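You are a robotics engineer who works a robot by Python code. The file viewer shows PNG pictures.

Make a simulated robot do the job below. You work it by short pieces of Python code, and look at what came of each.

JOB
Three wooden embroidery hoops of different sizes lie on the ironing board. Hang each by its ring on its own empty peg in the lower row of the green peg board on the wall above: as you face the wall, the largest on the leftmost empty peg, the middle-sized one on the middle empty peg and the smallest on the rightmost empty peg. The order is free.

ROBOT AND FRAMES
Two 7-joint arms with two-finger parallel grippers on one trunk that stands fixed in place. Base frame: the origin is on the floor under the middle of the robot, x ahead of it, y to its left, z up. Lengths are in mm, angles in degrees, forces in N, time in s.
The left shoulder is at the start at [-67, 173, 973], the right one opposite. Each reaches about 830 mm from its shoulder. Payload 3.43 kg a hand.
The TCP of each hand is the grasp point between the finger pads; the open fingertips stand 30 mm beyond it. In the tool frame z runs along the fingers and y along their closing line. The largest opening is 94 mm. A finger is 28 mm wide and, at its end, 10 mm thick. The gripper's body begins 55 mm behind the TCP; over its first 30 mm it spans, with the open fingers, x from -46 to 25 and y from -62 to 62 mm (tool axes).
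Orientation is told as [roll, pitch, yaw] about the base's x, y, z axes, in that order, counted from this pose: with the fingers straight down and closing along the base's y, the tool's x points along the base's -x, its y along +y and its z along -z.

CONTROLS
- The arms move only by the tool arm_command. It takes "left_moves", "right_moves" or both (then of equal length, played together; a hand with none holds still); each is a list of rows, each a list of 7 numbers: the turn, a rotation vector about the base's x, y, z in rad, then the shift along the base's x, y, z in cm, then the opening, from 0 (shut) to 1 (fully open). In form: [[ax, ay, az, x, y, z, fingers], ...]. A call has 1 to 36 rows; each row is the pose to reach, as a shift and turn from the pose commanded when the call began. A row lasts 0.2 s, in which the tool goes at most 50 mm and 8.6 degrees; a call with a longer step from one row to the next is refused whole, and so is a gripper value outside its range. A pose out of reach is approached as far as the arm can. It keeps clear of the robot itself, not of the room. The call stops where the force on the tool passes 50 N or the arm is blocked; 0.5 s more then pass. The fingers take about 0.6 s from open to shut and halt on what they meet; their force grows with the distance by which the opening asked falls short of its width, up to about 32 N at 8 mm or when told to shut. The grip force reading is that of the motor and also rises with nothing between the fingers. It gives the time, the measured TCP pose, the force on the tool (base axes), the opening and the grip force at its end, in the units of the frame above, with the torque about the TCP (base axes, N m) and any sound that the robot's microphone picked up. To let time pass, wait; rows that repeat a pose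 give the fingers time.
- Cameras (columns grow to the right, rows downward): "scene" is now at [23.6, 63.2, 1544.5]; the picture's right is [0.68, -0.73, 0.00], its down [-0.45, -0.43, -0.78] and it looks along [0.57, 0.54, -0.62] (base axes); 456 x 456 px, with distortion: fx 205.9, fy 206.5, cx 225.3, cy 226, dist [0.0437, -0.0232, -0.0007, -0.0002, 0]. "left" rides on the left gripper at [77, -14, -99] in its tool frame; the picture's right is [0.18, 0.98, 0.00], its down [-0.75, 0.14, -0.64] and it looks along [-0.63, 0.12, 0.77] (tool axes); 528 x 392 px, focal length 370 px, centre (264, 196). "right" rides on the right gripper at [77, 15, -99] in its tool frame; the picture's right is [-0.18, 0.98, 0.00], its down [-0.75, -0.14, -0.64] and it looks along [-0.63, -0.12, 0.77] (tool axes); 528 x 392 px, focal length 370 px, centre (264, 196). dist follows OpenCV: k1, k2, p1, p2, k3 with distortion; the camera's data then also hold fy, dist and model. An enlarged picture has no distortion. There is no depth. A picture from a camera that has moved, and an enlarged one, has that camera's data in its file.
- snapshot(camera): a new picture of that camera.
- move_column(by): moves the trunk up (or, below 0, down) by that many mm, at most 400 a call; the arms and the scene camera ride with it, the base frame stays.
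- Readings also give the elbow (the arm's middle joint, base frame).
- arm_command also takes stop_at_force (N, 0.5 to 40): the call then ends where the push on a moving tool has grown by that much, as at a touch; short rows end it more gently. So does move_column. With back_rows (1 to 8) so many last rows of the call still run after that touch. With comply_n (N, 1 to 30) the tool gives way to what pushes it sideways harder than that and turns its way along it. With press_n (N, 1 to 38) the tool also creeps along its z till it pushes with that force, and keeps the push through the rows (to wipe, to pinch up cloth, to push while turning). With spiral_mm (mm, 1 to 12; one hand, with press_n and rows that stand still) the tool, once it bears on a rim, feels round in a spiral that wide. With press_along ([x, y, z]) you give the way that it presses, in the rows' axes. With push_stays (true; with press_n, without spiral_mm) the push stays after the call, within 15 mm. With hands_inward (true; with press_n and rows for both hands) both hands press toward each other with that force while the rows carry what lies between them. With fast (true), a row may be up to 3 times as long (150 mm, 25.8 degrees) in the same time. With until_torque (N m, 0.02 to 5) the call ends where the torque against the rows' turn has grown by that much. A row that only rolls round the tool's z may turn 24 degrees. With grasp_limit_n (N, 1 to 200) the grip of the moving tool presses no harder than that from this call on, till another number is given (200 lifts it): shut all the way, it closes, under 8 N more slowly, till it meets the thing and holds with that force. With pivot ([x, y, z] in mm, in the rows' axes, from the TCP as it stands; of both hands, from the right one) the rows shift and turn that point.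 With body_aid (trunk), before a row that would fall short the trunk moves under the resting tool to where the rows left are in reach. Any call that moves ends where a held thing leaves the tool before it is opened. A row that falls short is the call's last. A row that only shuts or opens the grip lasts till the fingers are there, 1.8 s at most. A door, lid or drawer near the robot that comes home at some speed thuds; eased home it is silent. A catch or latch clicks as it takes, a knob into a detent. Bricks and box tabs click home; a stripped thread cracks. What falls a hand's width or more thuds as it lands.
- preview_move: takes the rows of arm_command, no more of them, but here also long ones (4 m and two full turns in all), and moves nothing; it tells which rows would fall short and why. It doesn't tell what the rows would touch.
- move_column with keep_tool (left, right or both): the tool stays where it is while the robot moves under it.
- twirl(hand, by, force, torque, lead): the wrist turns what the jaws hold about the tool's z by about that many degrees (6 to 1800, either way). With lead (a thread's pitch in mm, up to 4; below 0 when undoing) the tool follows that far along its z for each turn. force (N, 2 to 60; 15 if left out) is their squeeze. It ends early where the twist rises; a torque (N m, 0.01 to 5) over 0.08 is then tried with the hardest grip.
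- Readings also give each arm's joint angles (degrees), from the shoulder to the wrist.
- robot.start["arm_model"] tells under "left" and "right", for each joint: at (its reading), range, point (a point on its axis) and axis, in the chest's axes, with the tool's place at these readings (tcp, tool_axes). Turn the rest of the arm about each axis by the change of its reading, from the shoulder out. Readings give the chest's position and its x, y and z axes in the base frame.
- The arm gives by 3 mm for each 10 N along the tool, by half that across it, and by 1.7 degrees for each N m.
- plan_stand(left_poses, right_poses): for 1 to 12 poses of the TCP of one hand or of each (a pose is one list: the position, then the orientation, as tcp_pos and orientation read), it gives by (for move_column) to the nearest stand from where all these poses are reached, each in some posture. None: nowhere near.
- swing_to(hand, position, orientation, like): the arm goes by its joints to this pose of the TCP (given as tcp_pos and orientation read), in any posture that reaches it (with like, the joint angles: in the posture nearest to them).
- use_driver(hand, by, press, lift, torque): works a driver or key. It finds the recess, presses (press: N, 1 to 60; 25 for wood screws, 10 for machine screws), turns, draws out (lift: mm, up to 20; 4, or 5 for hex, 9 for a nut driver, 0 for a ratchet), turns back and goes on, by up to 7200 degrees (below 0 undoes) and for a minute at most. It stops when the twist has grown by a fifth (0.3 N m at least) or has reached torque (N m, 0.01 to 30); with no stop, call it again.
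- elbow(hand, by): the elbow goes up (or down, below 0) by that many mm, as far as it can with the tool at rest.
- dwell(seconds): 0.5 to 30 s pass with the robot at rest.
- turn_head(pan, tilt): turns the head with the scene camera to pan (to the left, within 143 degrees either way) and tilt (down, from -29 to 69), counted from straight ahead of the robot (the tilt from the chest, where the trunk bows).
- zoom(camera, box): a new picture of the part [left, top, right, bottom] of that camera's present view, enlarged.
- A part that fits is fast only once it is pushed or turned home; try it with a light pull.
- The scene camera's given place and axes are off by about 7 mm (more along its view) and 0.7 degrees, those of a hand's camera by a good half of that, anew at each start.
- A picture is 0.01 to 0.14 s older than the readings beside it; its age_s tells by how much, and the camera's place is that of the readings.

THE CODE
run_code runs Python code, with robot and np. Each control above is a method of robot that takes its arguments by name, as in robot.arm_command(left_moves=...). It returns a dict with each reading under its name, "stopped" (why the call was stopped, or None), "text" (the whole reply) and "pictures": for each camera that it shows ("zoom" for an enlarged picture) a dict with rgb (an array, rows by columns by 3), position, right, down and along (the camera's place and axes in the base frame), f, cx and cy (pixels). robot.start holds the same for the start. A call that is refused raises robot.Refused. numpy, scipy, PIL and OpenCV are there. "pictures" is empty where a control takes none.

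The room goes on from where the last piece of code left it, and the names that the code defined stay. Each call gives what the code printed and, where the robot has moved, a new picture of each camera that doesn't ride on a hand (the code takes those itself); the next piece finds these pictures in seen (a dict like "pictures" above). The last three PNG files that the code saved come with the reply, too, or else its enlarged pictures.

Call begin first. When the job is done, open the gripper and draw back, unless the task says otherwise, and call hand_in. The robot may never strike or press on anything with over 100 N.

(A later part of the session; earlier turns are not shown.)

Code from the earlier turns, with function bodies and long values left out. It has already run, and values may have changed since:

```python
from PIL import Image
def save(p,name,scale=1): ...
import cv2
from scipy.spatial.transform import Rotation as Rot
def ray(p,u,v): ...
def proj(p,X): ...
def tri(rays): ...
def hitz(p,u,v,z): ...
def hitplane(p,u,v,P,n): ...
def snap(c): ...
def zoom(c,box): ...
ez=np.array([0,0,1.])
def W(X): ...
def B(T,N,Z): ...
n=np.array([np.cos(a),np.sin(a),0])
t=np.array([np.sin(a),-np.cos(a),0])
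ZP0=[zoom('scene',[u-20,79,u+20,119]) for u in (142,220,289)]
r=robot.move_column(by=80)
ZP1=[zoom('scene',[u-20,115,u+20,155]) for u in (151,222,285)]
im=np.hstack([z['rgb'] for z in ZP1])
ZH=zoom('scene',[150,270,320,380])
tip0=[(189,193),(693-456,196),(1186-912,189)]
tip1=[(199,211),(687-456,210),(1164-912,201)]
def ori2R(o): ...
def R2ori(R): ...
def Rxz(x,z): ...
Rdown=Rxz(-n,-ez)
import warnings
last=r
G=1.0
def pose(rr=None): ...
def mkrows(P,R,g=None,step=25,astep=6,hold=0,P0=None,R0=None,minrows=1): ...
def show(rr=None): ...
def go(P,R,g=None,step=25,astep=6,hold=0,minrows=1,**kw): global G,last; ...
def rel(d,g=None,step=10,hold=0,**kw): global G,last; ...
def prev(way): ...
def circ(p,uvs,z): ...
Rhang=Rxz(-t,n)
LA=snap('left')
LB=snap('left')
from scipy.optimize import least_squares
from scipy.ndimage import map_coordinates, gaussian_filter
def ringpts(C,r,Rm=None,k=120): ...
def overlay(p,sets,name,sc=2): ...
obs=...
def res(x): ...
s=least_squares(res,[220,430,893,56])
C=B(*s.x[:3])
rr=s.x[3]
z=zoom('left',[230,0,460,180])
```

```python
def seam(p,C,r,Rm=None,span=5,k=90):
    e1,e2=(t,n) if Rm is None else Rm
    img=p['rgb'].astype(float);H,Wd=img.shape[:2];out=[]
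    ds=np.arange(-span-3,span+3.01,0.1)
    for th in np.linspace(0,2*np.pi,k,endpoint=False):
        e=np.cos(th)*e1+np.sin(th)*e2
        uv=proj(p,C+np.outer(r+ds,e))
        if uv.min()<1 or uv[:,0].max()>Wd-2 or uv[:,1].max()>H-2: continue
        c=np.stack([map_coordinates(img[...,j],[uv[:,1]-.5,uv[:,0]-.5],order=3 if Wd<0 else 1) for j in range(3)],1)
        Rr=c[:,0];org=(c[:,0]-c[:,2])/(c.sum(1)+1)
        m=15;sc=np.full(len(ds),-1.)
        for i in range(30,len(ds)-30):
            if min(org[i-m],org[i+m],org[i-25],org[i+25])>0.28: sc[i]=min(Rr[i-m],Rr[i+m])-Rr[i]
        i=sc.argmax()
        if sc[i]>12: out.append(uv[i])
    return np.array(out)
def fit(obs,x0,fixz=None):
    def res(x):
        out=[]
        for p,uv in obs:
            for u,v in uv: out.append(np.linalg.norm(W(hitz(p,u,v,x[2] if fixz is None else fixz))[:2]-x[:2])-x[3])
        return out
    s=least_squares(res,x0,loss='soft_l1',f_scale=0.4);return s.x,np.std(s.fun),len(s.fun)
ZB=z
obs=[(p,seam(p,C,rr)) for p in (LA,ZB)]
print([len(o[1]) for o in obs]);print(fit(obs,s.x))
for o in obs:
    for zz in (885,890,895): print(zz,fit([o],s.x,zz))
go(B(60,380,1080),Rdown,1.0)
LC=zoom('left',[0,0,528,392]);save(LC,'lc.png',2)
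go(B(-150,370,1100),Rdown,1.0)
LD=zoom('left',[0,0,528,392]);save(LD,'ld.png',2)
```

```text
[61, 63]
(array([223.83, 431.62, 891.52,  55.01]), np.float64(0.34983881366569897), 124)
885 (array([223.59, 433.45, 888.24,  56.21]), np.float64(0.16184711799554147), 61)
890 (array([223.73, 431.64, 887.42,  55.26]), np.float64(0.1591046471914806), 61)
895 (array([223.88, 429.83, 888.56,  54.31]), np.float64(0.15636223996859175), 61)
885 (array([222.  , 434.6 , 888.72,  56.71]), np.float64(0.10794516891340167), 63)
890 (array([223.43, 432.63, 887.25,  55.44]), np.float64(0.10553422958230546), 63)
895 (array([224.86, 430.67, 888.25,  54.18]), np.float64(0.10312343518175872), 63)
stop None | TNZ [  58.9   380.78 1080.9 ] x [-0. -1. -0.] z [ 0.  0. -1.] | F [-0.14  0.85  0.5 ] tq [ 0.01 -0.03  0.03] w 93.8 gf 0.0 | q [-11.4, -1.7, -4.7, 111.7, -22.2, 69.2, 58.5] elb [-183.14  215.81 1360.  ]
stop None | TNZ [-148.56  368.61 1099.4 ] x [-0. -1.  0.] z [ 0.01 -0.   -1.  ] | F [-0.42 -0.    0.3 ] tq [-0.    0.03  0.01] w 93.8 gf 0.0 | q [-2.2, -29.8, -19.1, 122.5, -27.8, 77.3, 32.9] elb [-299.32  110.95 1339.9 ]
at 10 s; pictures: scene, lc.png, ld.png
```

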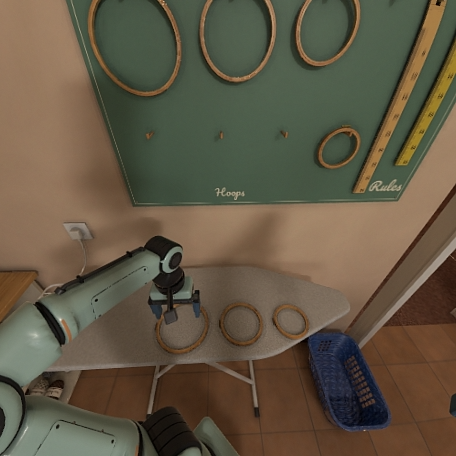

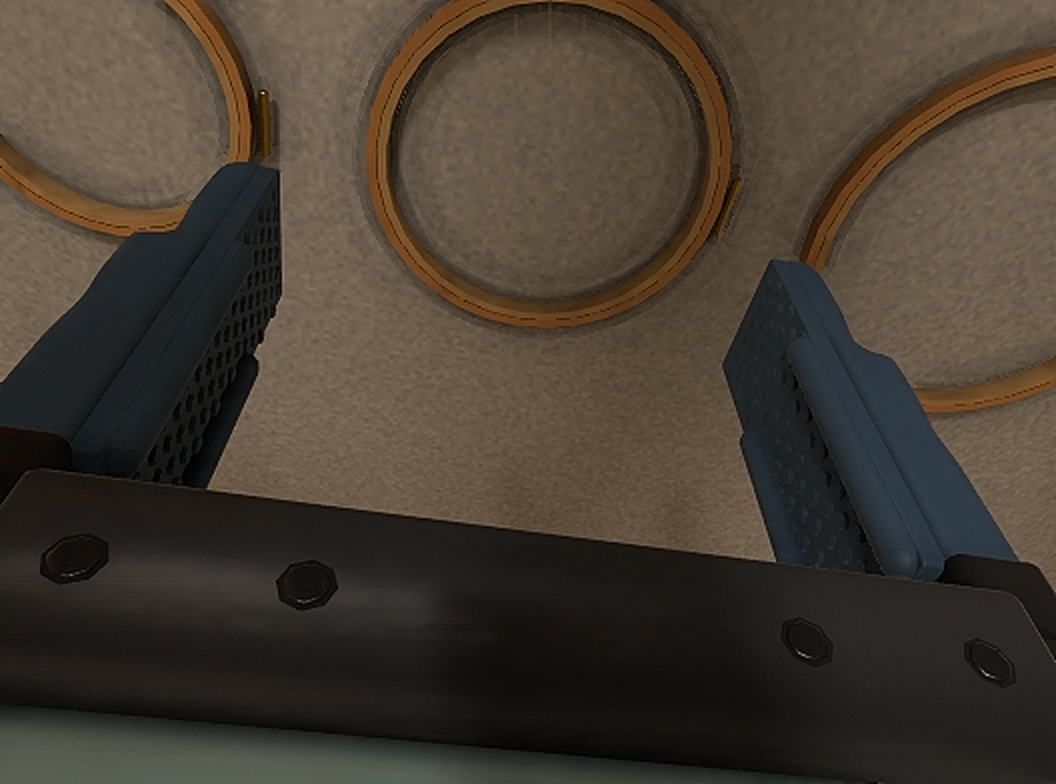

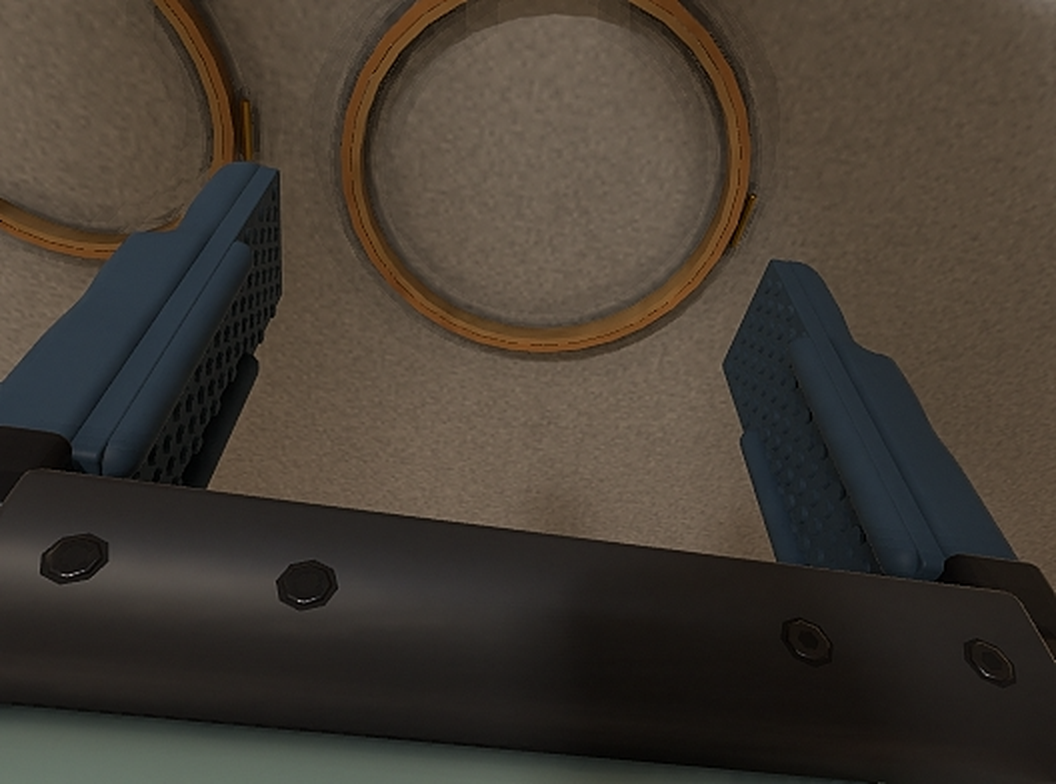

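```python
H={'s':np.array([223.8,431.6,891.5,55.0])}
for k,x0,ps in (('m',[43,430,891.5,70],[LC,LD]),('l',[-166,429,891.5,85],[LD,LC])):
    x0=np.array(x0,float)
    obs=[(p,seam(p,B(*x0[:3]),x0[3])) for p in ps];obs=[o for o in obs if len(o[1])>3]
    print(k,[len(o[1]) for o in obs],fit(obs,x0),fit(obs[:1],x0,891.5))
    H[k]=fit(obs[:1],x0,891.5)[0];H[k][2]=891.5
go(B(-100,430,1200),Rdown,1.0)
prev([(B(-60,540,1400),Rhang),(B(150,560,1420),Rhang)])
```

```text
m [60, 18] (array([ 43.74, 430.07, 888.28,  70.68]), np.float64(1.1364749808465984), 78) (array([ 44.07, 428.83, 891.5 ,  69.94]), np.float64(1.2157571818358852), 60)
l [56, 22] (array([-166.29,  430.52,  889.26,   85.49]), np.float64(0.28627247472045547), 78) (array([-166.07,  429.38,  891.04,   84.86]), np.float64(0.23402162466452026), 56)
stop None | TNZ [-100.34  429.71 1202.  ] x [ 0.01 -1.   -0.01] z [ 0.    0.01 -1.  ] | F [-0.57 -0.14  0.  ] tq [ 0.01 -0.03  0.02] w 93.8 gf 0.0 | q [-4.3, -15.4, -14.1, 93.5, -22.7, 92.9, 32.1] elb [-246.85  172.32 1356.5 ]
every row is in reach
at 12 s; pictures: scene
```

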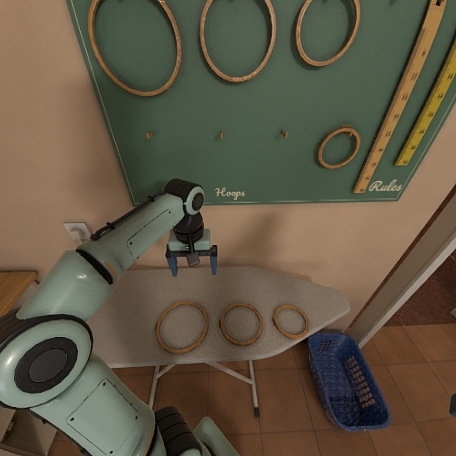

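```python
go(B(-60,540,1400),Rhang,1.0,astep=5)
LE=zoom('left',[0,0,528,392]);save(LE,'le.png',2)
```

```text
stop None | TNZ [ -60.88  541.71 1399.5 ] x [-1.   -0.    0.01] z [-0.    1.    0.01] | F [0.28 0.57 0.4 ] tq [-0.01 -0.04  0.  ] w 93.8 gf 0.1 | q [-12.0, -24.3, -3.4, 109.1, -109.4, 51.6, -4.6] elb [-282.63  141.77 1343.2 ]
at 18 s; pictures: scene, le.png
```

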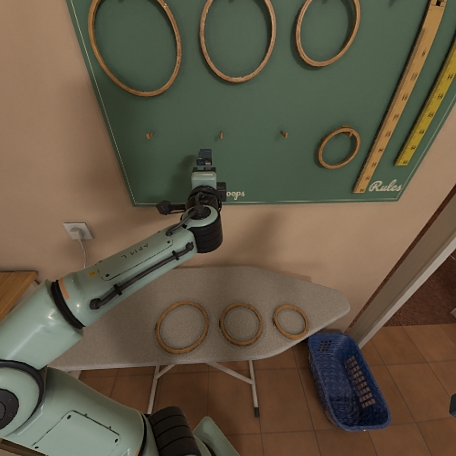

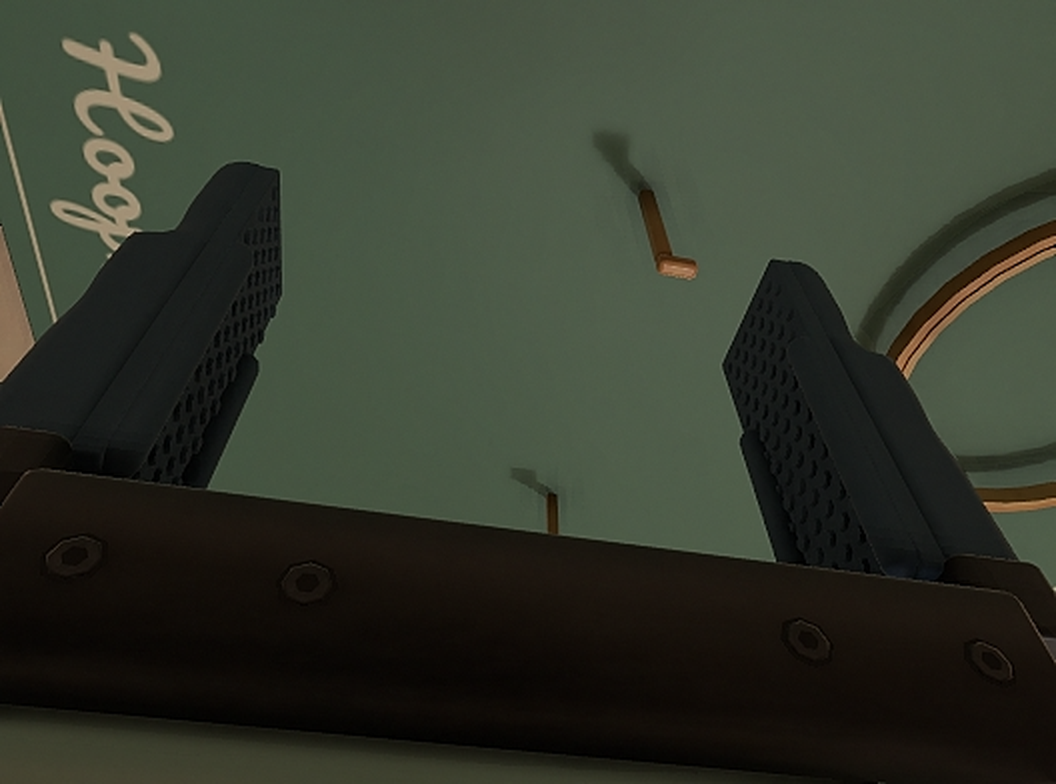

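```python
PV={}
def pegview(i,Tp,P):
    go(P,Rhang,1.0)
    p=snap('left');uv=proj(p,B(Tp,685,1465))[0]
    z=zoom('left',[uv[0]-54,uv[1]-40,uv[0]+54,uv[1]+40]);PV.setdefault(i,[]).append(z);return z
for i,Tp in enumerate((-220,-20,159)):
    pegview(i,Tp,B(Tp+25,530,1440))
    pegview(i,Tp,B(Tp-50,565,1430))
im=np.vstack([np.hstack([z['rgb'] for z in PV[i]]) for i in range(3)]);Image.fromarray(im).save('pv.png');print(im.shape)
```

```text
stop None | TNZ [-195.94  529.98 1438.8 ] x [-1.    0.   -0.01] z [-0.  1.  0.] | F [ 0.35  0.35 -0.1 ] tq [ 0.   -0.03  0.  ] w 93.8 gf 0.0 | q [-12.9, -38.8, -11.8, 103.1, -95.6, 40.4, -29.9] elb [-340.33   96.52 1310.4 ]
Traceback (most recent call last):
  File "code13", line 8, in <module>
    pegview(i,Tp,B(Tp+25,530,1440))
    ~~~~~~~^^^^^^^^^^^^^^^^^^^^^^^^
  File "code13", line 6, in pegview
    z=zoom('left',[uv[0]-54,uv[1]-40,uv[0]+54,uv[1]+40]);PV.setdefault(i,[]).append(z);return z
  File "code2", line 32, in zoom
    def zoom(c,box): return robot.zoom(camera=c,box=[int(b) for b in box])['pictures']['zoom']
                            ~~~~~~~~~~^^^^^^^^^^^^^^^^^^^^^^^^^^^^^^^^^^^^
Refused: -33 is not a number from 0 to 392
at 19 s; pictures: scene
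```

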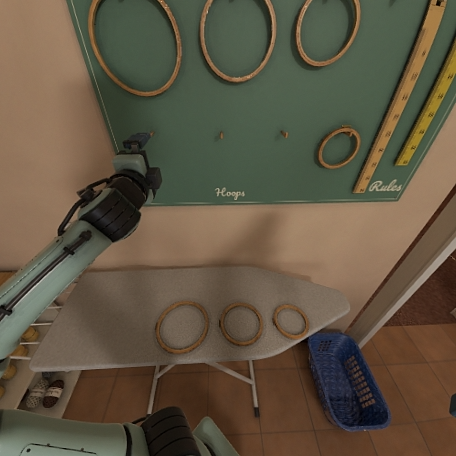

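```python
robot.turn_head(pan=120,tilt=30);save(snap('scene'),'side.png',1.5)
last=robot.turn_head(pan=45,tilt=38)
def zoomat(c,X,w):
    p=snap(c);Hh,Wd=p['rgb'].shape[:2];uv=proj(p,X)[0];h=w*Hh/Wd
    u=np.clip(uv[0],w/2+1,Wd-w/2-1);v=np.clip(uv[1],h/2+1,Hh-h/2-1)
    return zoom(c,[u-w/2,v-h/2,u+w/2,v+h/2])
```

```text
at 23 s; pictures: scene, side.png
```

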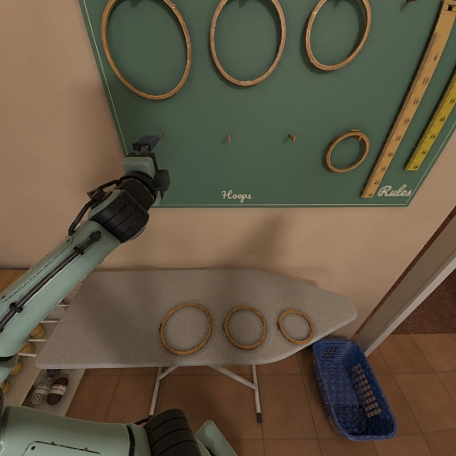

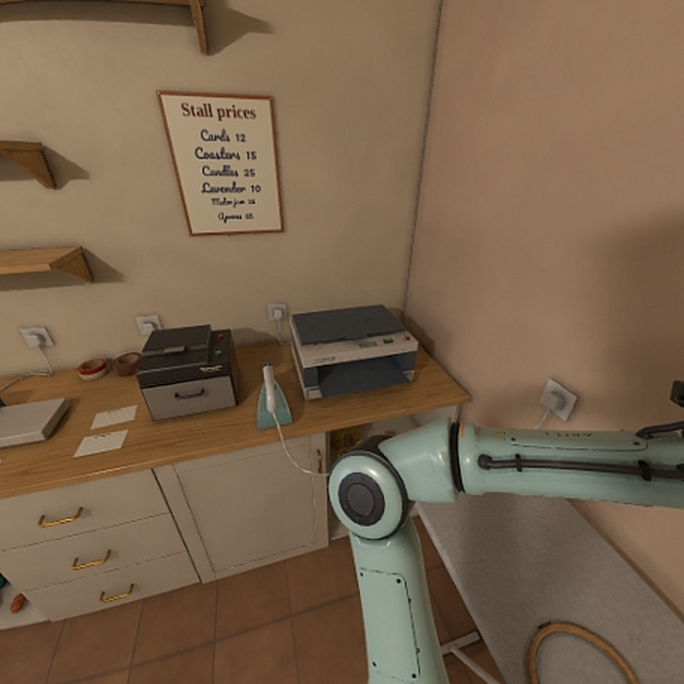

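```python
PV={}
def pegview(i,Tp,P):
    go(P,Rhang,1.0)
    z=zoomat('left',B(Tp,685,1465),108);PV.setdefault(i,[]).append(z);return z
for i,Tp in enumerate((-220,-20,159)):
    pegview(i,Tp,B(Tp-60,560,1440))
    pegview(i,Tp,B(Tp+10,560,1440))
im=np.vstack([np.hstack([z['rgb'] for z in PV[i]]) for i in range(3)]);Image.fromarray(im).save('pv.png');print(im.shape)
```

```text
stop None | TNZ [-280.72  560.17 1441.2 ] x [-1.  0. -0.] z [ 0.    1.   -0.01] | F [-0.57 -0.99 -0.4 ] tq [ 0.   -0.03 -0.04] w 93.8 gf 0.1 | q [-19.8, -41.6, -23.6, 92.8, -85.9, 34.6, -49.3] elb [-365.43  109.46 1288.6 ]
stop None | TNZ [-207.54  559.96 1438.8 ] x [-1.   -0.    0.01] z [0. 1. 0.] | F [ 1.13 -0.85  0.1 ] tq [0.01 0.01 0.05] w 93.8 gf 0.0 | q [-15.2, -36.1, -17.5, 98.5, -95.6, 36.6, -32.4] elb [-339.84  110.45 1314.5 ]
stop None | TNZ [ -81.11  559.96 1439.7 ] x [-1. -0. -0.] z [-0.    1.   -0.01] | F [0.21 0.07 0.1 ] tq [ 0.   -0.03  0.02] w 93.8 gf 0.1 | q [-13.1, -22.9, -5.5, 98.1, -101.8, 48.1, -16.3] elb [-277.54  149.27 1348.  ]
stop None | TNZ [  -9.26  559.82 1441.5 ] x [-1. -0. -0.] z [-0.    1.    0.01] | F [ 0.07 -0.07  0.8 ] tq [-0.03  0.04  0.03] w 93.8 gf 0.0 | q [-13.6, -13.9, 0.1, 94.3, -104.4, 55.1, -11.1] elb [-236.39  179.68 1360.9 ]
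stop None | TNZ [  99.63  560.38 1440.3 ] x [-1.   -0.   -0.01] z [-0.    1.   -0.01] | F [0.14 0.28 0.3 ] tq [ 0.04 -0.01 -0.01] w 93.8 gf 0.1 | q [-16.9, 2.4, 6.4, 81.7, -106.0, 65.3, -10.2] elb [-156.34  221.54 1359.  ]
stop None | TNZ [ 167.73  558.33 1439.6 ] x [-1.    0.01  0.01] z [0.01 1.   0.01] | F [-0.    0.28  0.3 ] tq [-0.01 -0.01 -0.03] w 93.8 gf 0.1 | q [-20.2, 13.9, 8.2, 70.2, -108.0, 69.3, -12.0] elb [ -96.17  241.97 1351.  ]
(1176, 1056, 3)
at 31 s; pictures: scene, pv.png
```

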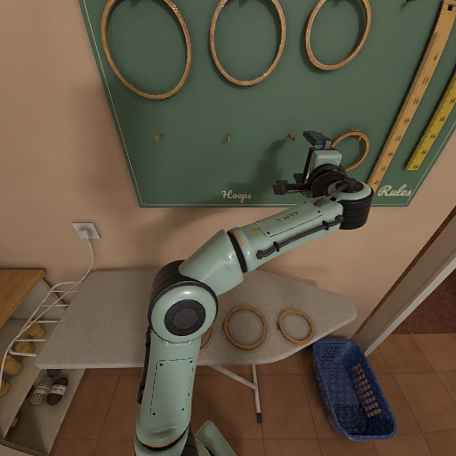

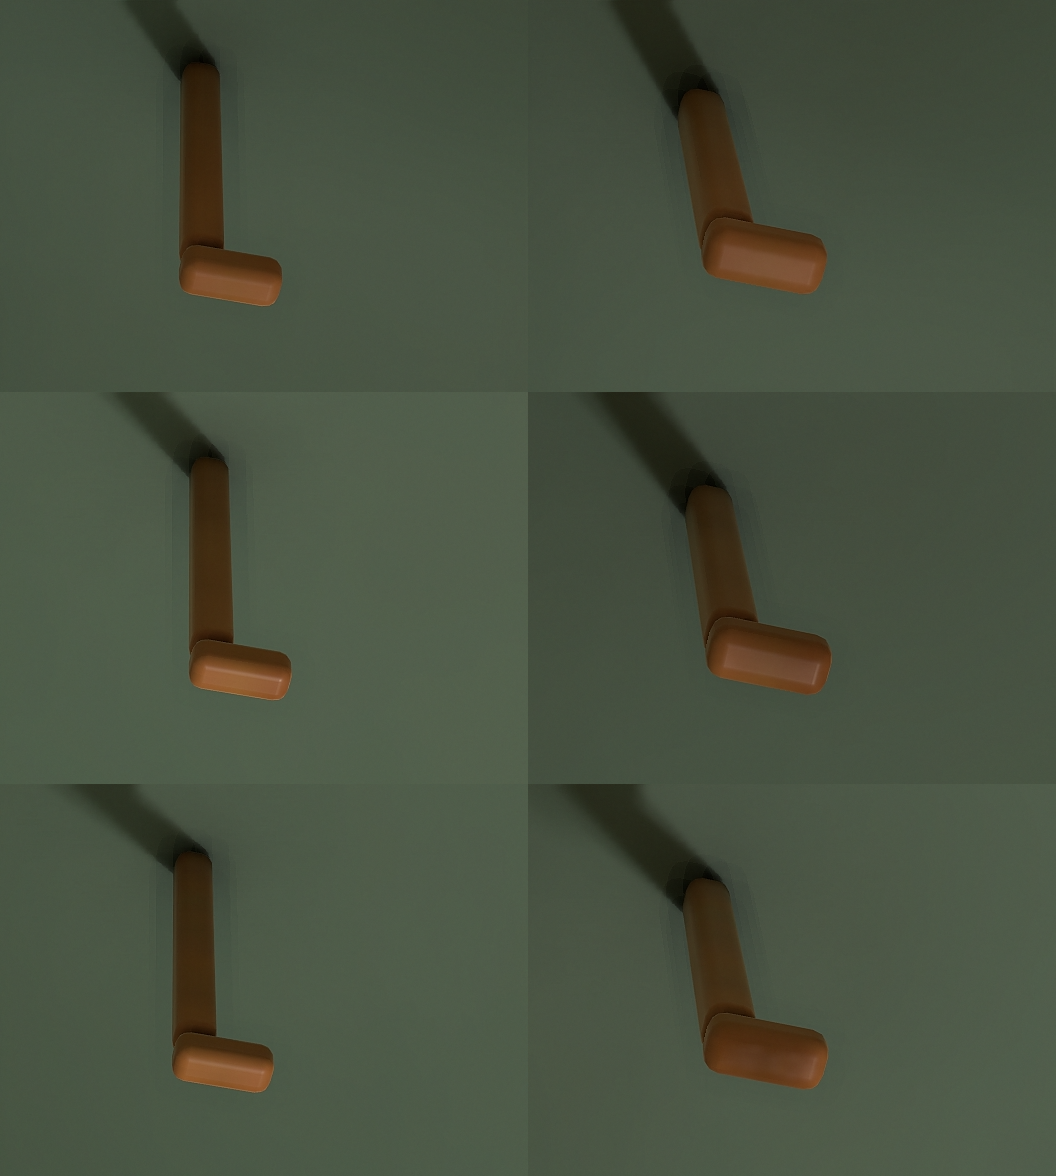

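```python
knob=[[(231,275),(765-528,256)],[(240,670-392),(769-528,656-392)],[(223,1063-784),(766-528,1051-784)]]
base=[[(200,76),(701-528,107)],[(209,471-392),(708-528,504-392)],[(193,866-784),(706-528,897-784)]]
top=[[(279,283),(823-528,267)],[(288,677-392),(828-528,667-392)],[(271,1070-784),(825-528,1062-784)]]
for i in range(3):
    for nm,A in (('knob',knob),('top',top),('base',base)):
        X,e=tri([ray(PV[i][j],*A[i][j]) for j in range(2)]);print(i,nm,W(X),np.array(e))
    print('  scene+hand top',W(tri([ray(PV[i][j],*top[i][j]) for j in range(2)]+[ray(ZP0[i],*tip0[i]),ray(ZP1[i],*tip1[i])])[0]))
go(B(170,480,1330),Rhang,1.0)
prev([(B(250,430,1100),Rdown),(B(279,431,960),Rdown)])
go(B(250,430,1100),Rdown,1.0,astep=5)
go(B(279,431.5,970),Rdown,0.42)
LF=snap('left');overlay(LF,[ringpts(B(*H['s'][:3]),55)],'lf.png')
```

```text
0 knob [-219.1   665.04 1459.56] [0.24 0.24]
0 top [-219.1   664.94 1466.27] [0.27 0.27]
0 base [-219.89  717.75 1455.36] [0.22 0.22]
  scene+hand top [-219.95  666.11 1469.38]
1 knob [ -17.58  667.33 1460.97] [0.07 0.07]
1 top [ -17.58  667.47 1467.86] [0.15 0.15]
1 base [ -18.11  721.41 1456.82] [0.01 0.01]
  scene+hand top [ -18.78  668.21 1469.75]
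2 knob [ 160.89  665.28 1459.33] [0.74 0.74]
2 top [ 161.01  665.6  1466.23] [0.8 0.8]
2 base [ 160.33  718.54 1455.31] [0.7 0.7]
  scene+hand top [ 164.24  674.97 1469.22]
stop None | TNZ [ 170.48  483.17 1330.1 ] x [-1.  0.  0.] z [ 0.  1. -0.] | F [ 0.49 -0.49 -0.1 ] tq [ 0.    0.   -0.01] w 93.8 gf 0.0 | q [-23.2, 8.2, 9.1, 101.8, -112.5, 82.6, 11.7] elb [-121.13  223.52 1358.7 ]
every row is in reach
stop None | TNZ [ 248.97  428.29 1100.5 ] x [ 0.01 -1.    0.01] z [ 0.   -0.01 -1.  ] | F [0.14 0.28 0.  ] tq [-0.03 -0.   -0.01] w 93.8 gf 0.1 | q [-5.3, 33.6, 19.2, 64.4, -30.3, 87.7, 68.9] elb [ -22.56  303.7  1288.4 ]
stop None | TNZ [278.81 431.83 970.3 ] x [-0.   -1.   -0.01] z [-0.    0.01 -1.  ] | F [-0.57 -0.   -0.4 ] tq [0.02 0.01 0.01] w 39.3 gf 0.1 | q [-3.9, 43.0, 15.3, 72.3, -33.2, 70.4, 72.1] elb [  10.96  323.93 1246.9 ]
at 40 s; pictures: scene, lf.png
```

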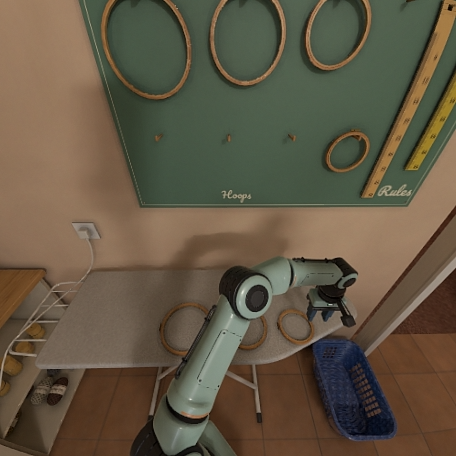

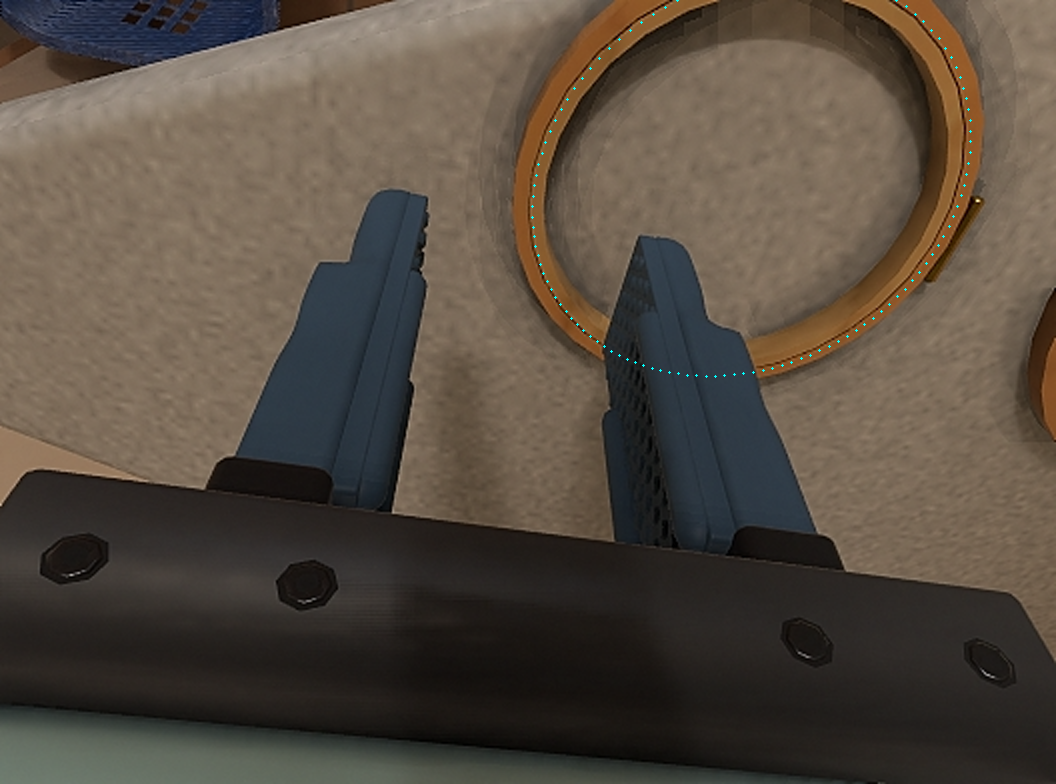

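```python
go(B(278.7,431.5,928),Rdown,0.42,step=12)
LG=snap('left');overlay(LG,[ringpts(B(*H['s'][:3]),55)],'lg.png')
ZG=zoom('left',[150,0,528,281]);print(fit([(ZG,seam(ZG,B(*H['s'][:3]),55)),(LA,seam(LA,B(*H['s'][:3]),55))],H['s']))
rel([0,0,-26],step=1.5,stop_at_force=3)
print(last['text'])
save(snap('left'),'lh.png',2)
```

```text
stop None | TNZ [278.53 430.27 927.1 ] x [-0. -1.  0.] z [-0. -0. -1.] | F [ 0.   -0.57  0.7 ] tq [ 0.05 -0.05  0.04] w 39.3 gf 0.1 | q [-1.4, 46.0, 16.3, 75.2, -35.7, 65.4, 73.9] elb [  17.32  334.67 1233.6 ]
(array([223.77, 430.32, 893.52,  54.6 ]), np.float64(0.7360556733388902), 69)
stop stopped in row 8 (left hand): the force on the tool changed by as much as was asked; the commanded pose now lies on the row's line, as far along as the tool got | TNZ [279.1  431.41 918.8 ] x [-0. -1.  0.] z [-0. -0. -1.] | F [ 0.71  0.14 -0.2 ] tq [-0.01 -0.01 -0.01] w 39.4 gf 0.1 | q [-1.3, 46.7, 15.9, 75.4, -35.9, 64.4, 74.0] elb [  16.69  336.16 1230.  ]
time_s: 43.8
left_tcp_pos: [502.4, 107.7, 918.8]
left_orientation: [0.2, 0.1, 44.8]
left_ft_force: [0.6, -0.4, -0.2]
left_torque: [-0.01, 0.0, -0.01]
left_width: 39.4
left_grasp_force: 0.1
left_joint angles: [-1.3, 46.7, 15.9, 75.4, -35.9, 64.4, 74.0]
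left_elbow: [249.5, 225.9, 1230.0]
right_tcp_pos: [285.3, -174.5, 1280.2]
right_orientation: [0.2, -0.3, -0.1]
right_ft_force: [-0.5, -0.2, 0.6]
right_torque: [0.03, 0.04, 0.01]
right_width: 93.9
right_grasp_force: 0.0
right_joint angles: [-0.3, -0.6, 28.4, 78.0, -20.3, 107.3, 22.7]
right_elbow: [25.1, -269.0, 1364.4]
left joints allow a turn about the tool's z of: [260.0, -150.0]
trunk travel left (down, up): [-332.0, 4.0]
chest position: [-53.8, 0.5, 1060.8]
chest axes: [[0.9972, 0.0, -0.0746], [0.0, 1.0, 0.0], [0.0746, 0.0, 0.9972]]
head pan, tilt: [44.9, 38.0]
stopped in row 8 (left hand): the force on the tool changed by as much as was asked; the commanded pose now lies on the row's line, as far along as the tool got
at 44 s; pictures: scene, lg.png, lh.png
```

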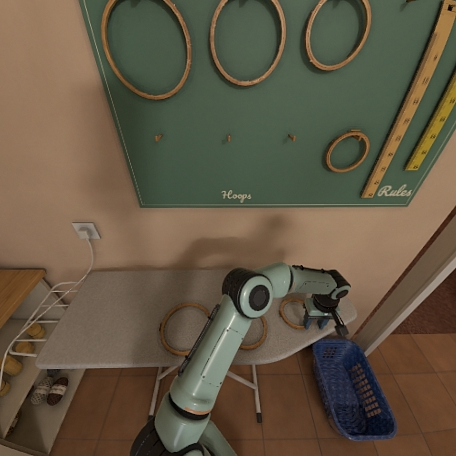

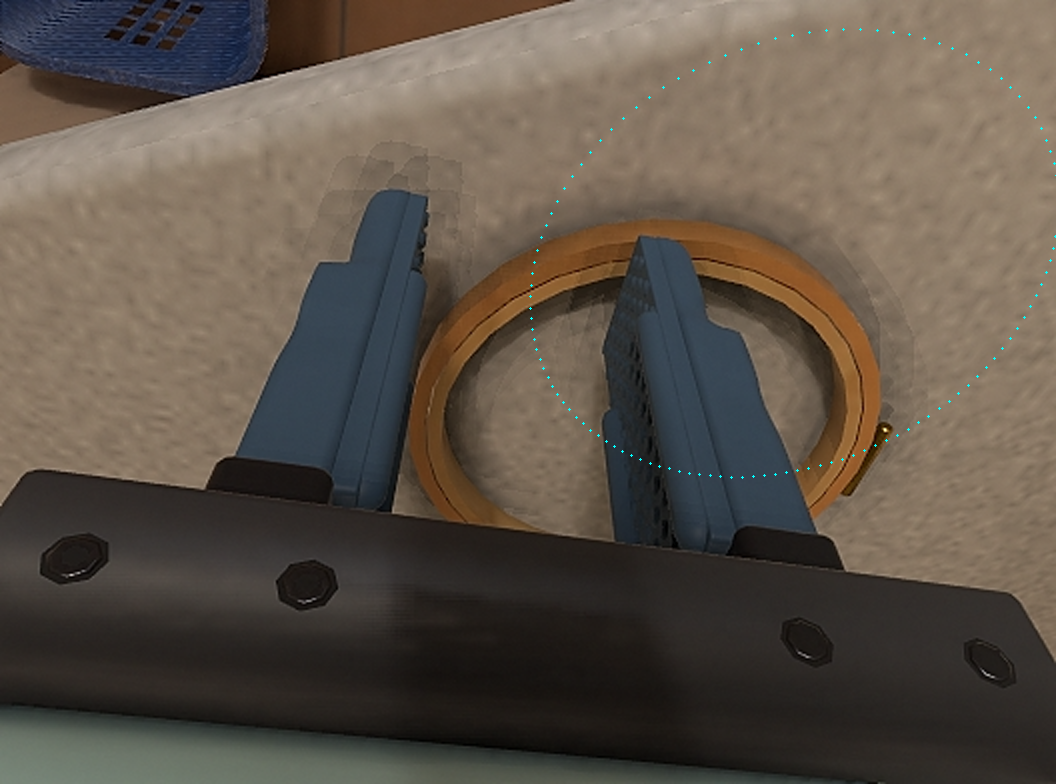

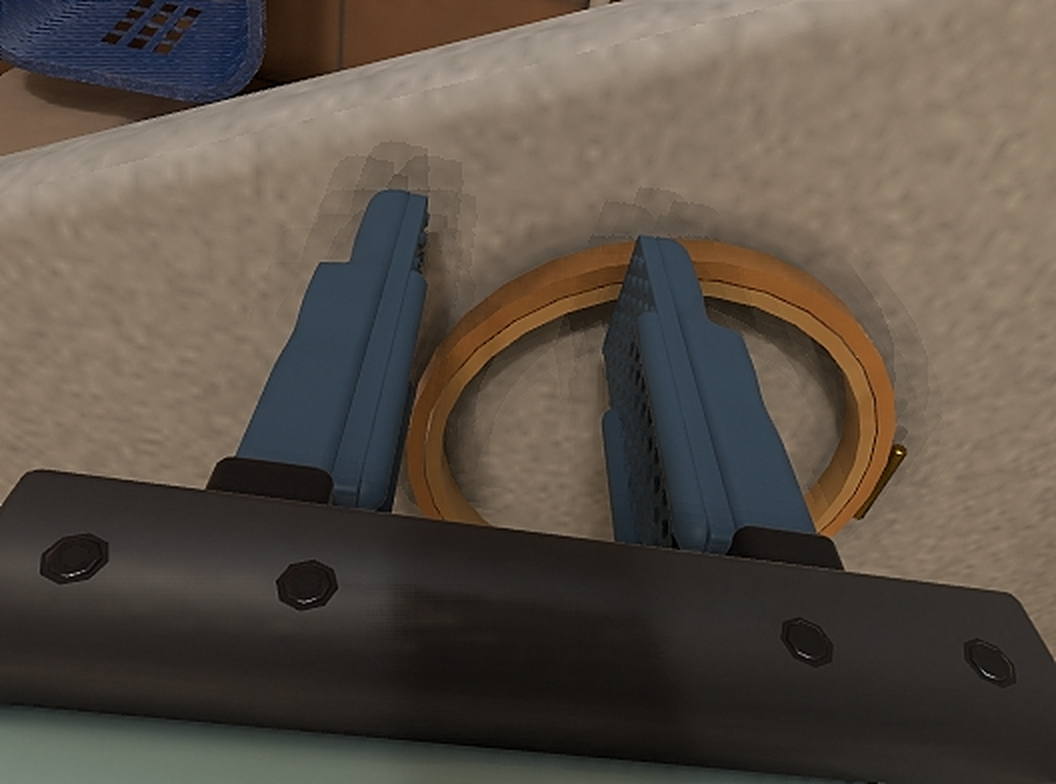

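```python
rel([0,0,60],step=10)
go(B(262,450,1030),Rdown,0.42)
LI=zoom('left',[0,0,528,392]);save(LI,'li.png',2)
print(circ(LG,np.array([(430,410),(520,295),(660,259),(800,300),(862,400),(820,495)])/2,891.5))
Z=zoom('scene',[140,255,370,385]);save(Z,'zs.png',2)
```

```text
stop None | TNZ [280.37 430.98 979.8 ] x [-0. -1.  0.] z [-0. -0. -1.] | F [-0.49  0.35  0.8 ] tq [ 0.01 -0.02 -0.02] w 39.7 gf 0.0 | q [-3.3, 42.7, 16.7, 71.3, -33.3, 72.2, 71.9] elb [   6.86  323.22 1248.2 ]
stop None | TNZ [ 261.56  448.8  1028.9 ] x [ 0.01 -1.   -0.  ] z [-0.  0. -1.] | F [ 0.99 -0.28  0.  ] tq [0.01 0.02 0.02] w 39.7 gf 0.0 | q [-2.9, 38.9, 16.8, 67.3, -31.8, 78.5, 68.2] elb [  -7.28  321.66 1263.6 ]
(array([242.23, 479.49]), np.float64(54.27855240629667), array([-0.19,  0.39, -0.02, -0.55,  0.47, -0.12]))
at 47 s; pictures: scene, li.png, zs.png
```

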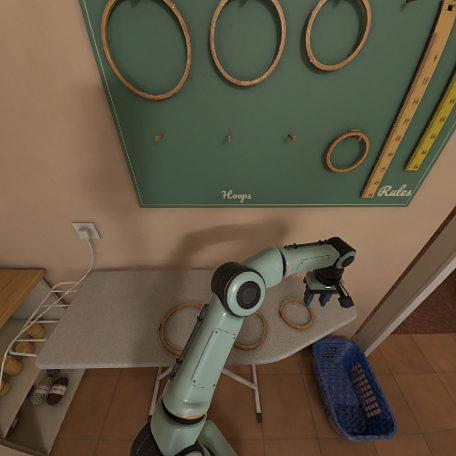

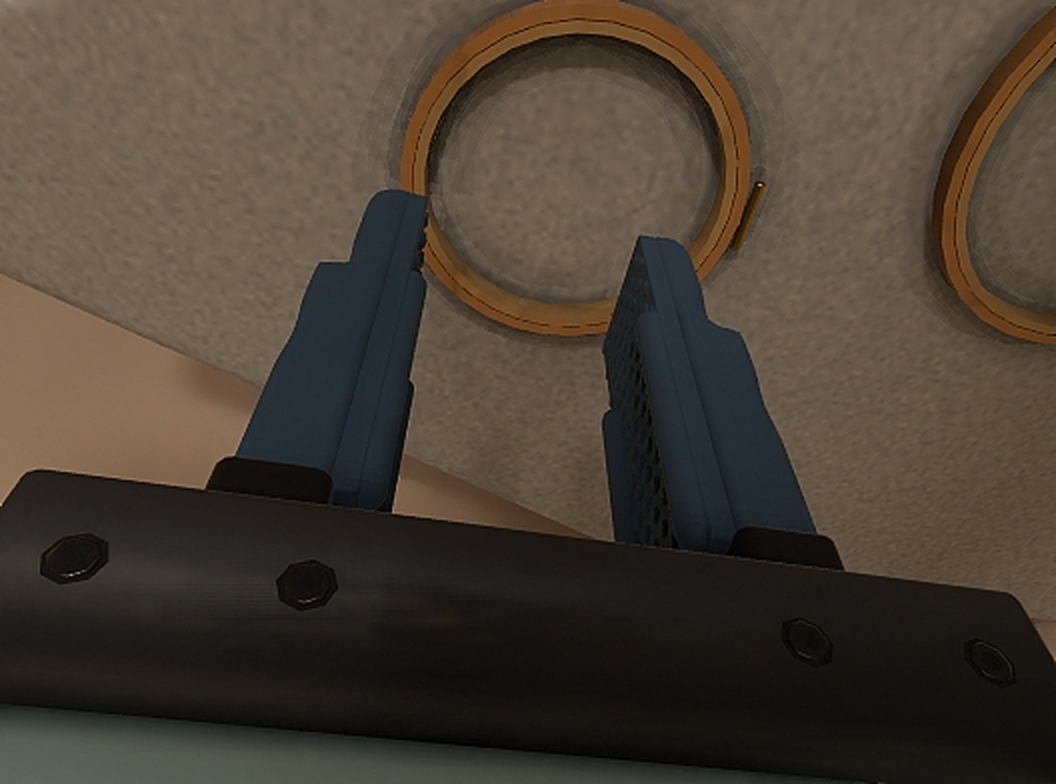

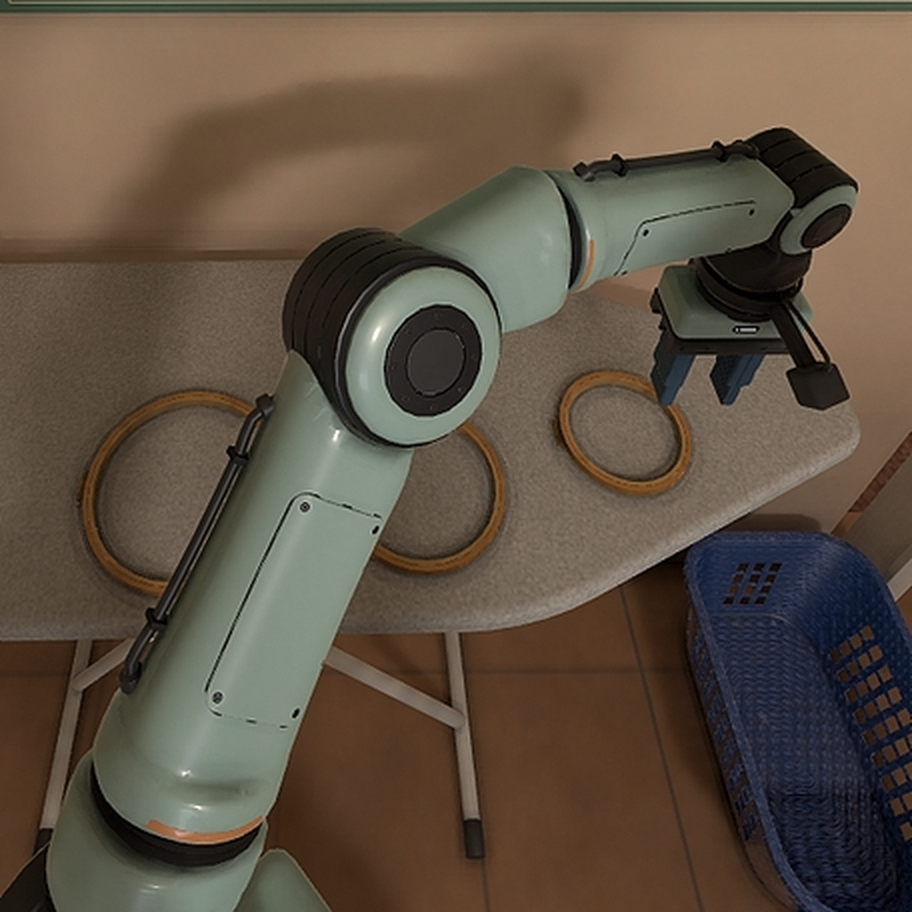

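```python
def refit(k,p,x0=None):
    x0=np.array(H[k] if x0 is None else x0,float)
    uv=seam(p,B(*x0[:3]),x0[3])
    if len(uv)<8: print('few seam points',len(uv));return None
    x,sd,m=fit([(p,uv)],x0,x0[2]);x[2]=x0[2];print('refit',k,x,round(sd,2),m);return x
H['s']=refit('s',LI,[242.2,480,891.5,55])
Tc,Nc=H['s'][:2]
go(B(Tc+54.7,Nc,965),Rdown,0.42)
p=zoom('left',[0,0,528,392]);refit('s',p)
go(B(Tc+54.7,Nc,930),Rdown,0.42,step=10)
p=zoom('left',[0,0,528,392]);refit('s',p);overlay(p,[ringpts(B(*H['s'][:3]),55)],'lg.png')
```

```text
refit s [240.8  479.61 891.5   55.  ] 0.15 59
stop None | TNZ [293.8 480.9 966.5] x [-0.01 -1.    0.  ] z [ 0.  0. -1.] | F [0.28 0.42 0.  ] tq [-0.01  0.01 -0.02] w 39.7 gf 0.0 | q [-2.8, 51.6, 14.8, 54.6, -33.1, 77.2, 64.4] elb [  35.71  334.11 1206.7 ]
refit s [241.17 480.38 891.5   54.66] 0.15 57
stop None | TNZ [296.07 479.06 928.8 ] x [-0. -1. -0.] z [ 0.  0. -1.] | F [ 0.92 -0.92 -0.1 ] tq [-0.01 -0.01 -0.01] w 39.7 gf 0.1 | q [-1.9, 53.8, 13.8, 57.2, -33.5, 72.3, 65.3] elb [  39.81  343.87 1196.1 ]
refit s [242.09 479.75 891.5   54.55] 0.14 45
at 49 s; pictures: scene, lg.png
```

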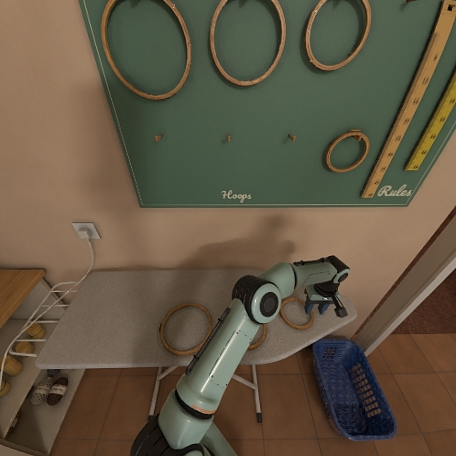

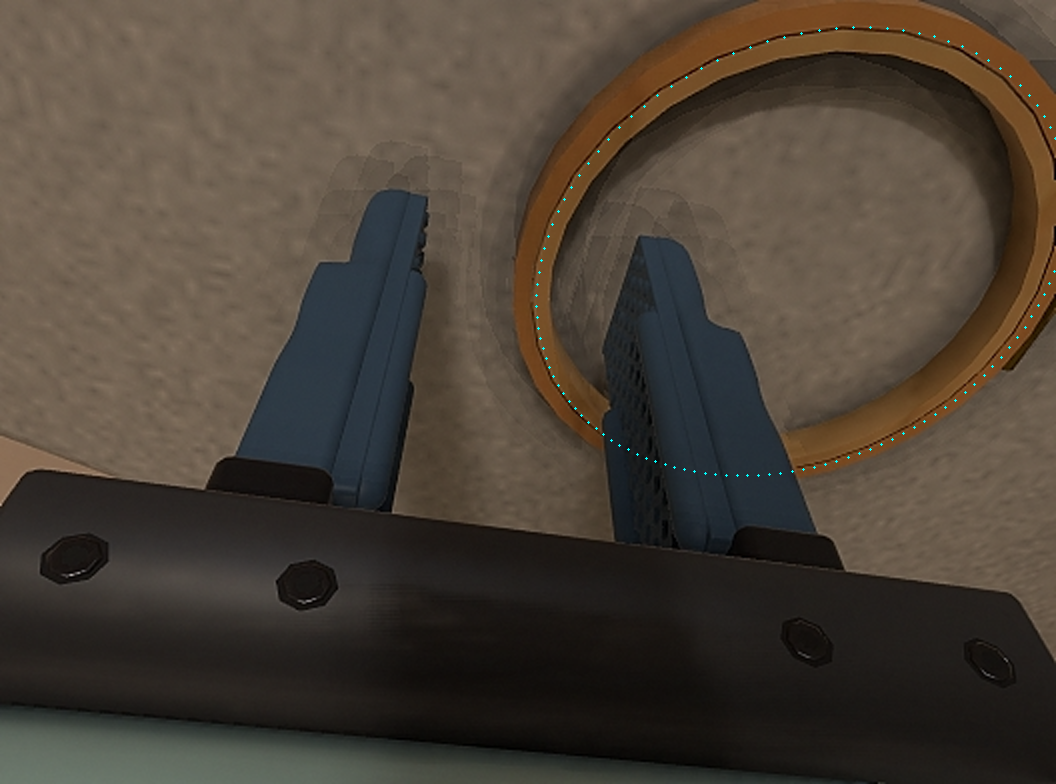

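```python
rel([0,0,-28],step=1.5,stop_at_force=3)
p=zoom('left',[0,0,528,392]);refit('s',p);save(p,'lh.png',2)
```

```text
stop stopped in row 16 (left hand): the force on the tool changed by as much as was asked; the commanded pose now lies on the row's line, as far along as the tool got | TNZ [298.33 479.49 909.2 ] x [ 0.01 -1.   -0.  ] z [-0.  0. -1.] | F [ 0.49  0.21 -0.7 ] tq [-0.01  0.01  0.  ] w 39.7 gf 0.4 | q [-0.1, 55.3, 16.0, 58.3, -36.0, 70.5, 67.1] elb [  35.43  346.27 1185.6 ]
refit s [242.46 479.43 891.5   54.73] 0.11 52
at 53 s; pictures: scene, lh.png
```

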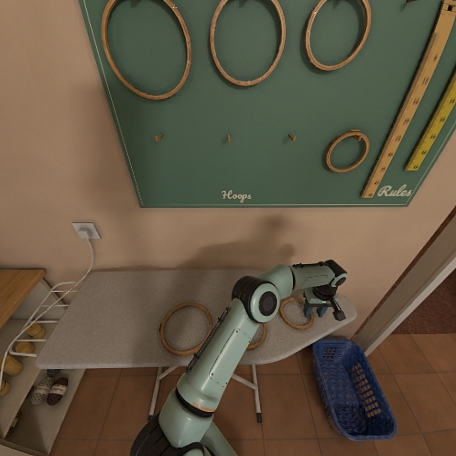

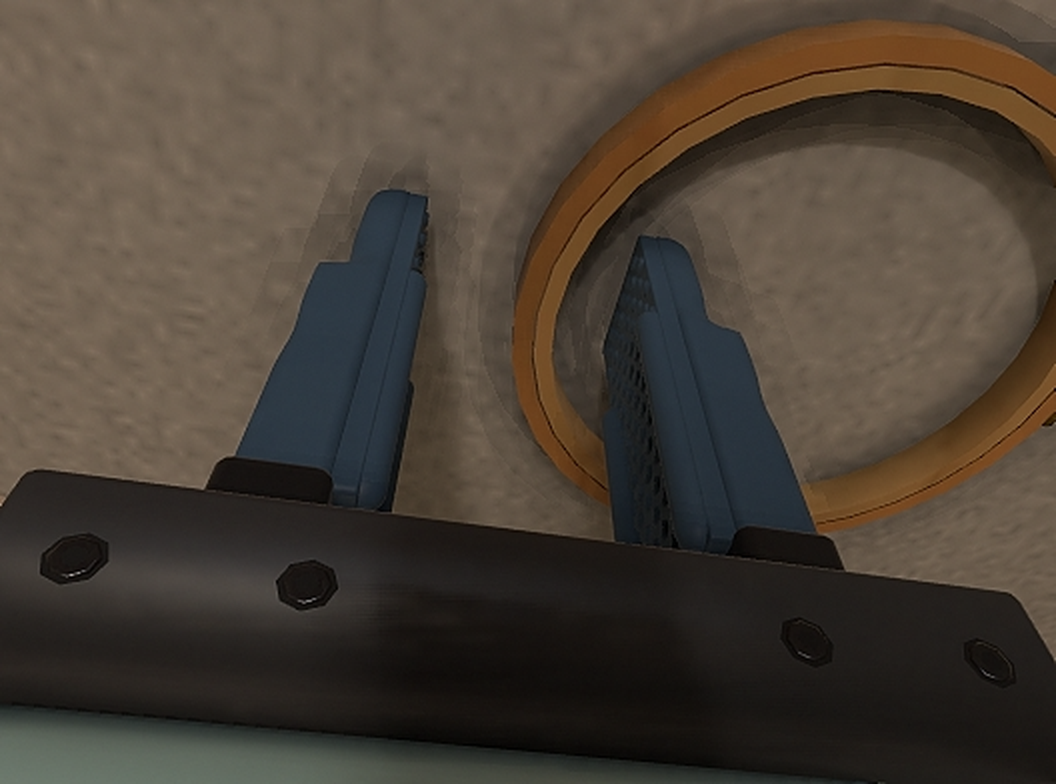

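```python
rel(-1.8*t+1.0*ez,hold=1)
def shut():
    global last,G
    rows=[[0,0,0,0,0,0,float(g)] for g in (0.3,0.22,0.16,0.1,0.0,0.0)]
    last=robot.arm_command(left_moves=rows);G=0.0;show()
shut()
Pg,Rg=pose()
p=zoom('left',[0,0,528,392]);x=refit('s',p);save(p,'lh.png',2)
Cg=Rg.T@(B(*x[:3])-Pg);print('centre in tool',Cg)
rel([0,0,40],step=8)
P1,R1=pose();p=zoom('left',[0,0,528,392]);overlay(p,[ringpts(P1+R1@Cg,x[3],(R1[:,0],R1[:,1]))],'li.png')
```

```text
stop None | TNZ [293.59 478.85 909.3 ] x [ 0.01 -1.   -0.  ] z [-0.  0. -1.] | F [0.71 0.   0.3 ] tq [ 0.01 -0.01  0.  ] w 39.7 gf 0.0 | q [0.0, 54.8, 16.0, 59.0, -36.0, 70.3, 67.2] elb [  35.07  347.33 1190.2 ]
stop None | TNZ [293.52 478.92 909.2 ] x [ 0.01 -1.   -0.  ] z [-0.  0. -1.] | F [0.49 0.21 0.  ] tq [-0.01 -0.01 -0.02] w 10.4 gf 29.7 | q [0.1, 54.8, 16.0, 59.1, -36.0, 70.2, 67.2] elb [  35.07  347.33 1190.2 ]
refit s [244.28 478.13 891.5   54.53] 0.16 40
centre in tool [ 0.39 49.21 17.79]
stop None | TNZ [295.22 479.35 950.6 ] x [ 0.01 -1.   -0.  ] z [-0.  0. -1.] | F [ 0.35 -0.78 -0.6 ] tq [-0.02  0.01  0.04] w 10.4 gf 29.1 | q [-1.4, 52.3, 16.3, 56.6, -34.7, 75.1, 66.1] elb [  33.02  338.92 1203.2 ]
at 57 s; pictures: scene, lh.png, li.png
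```

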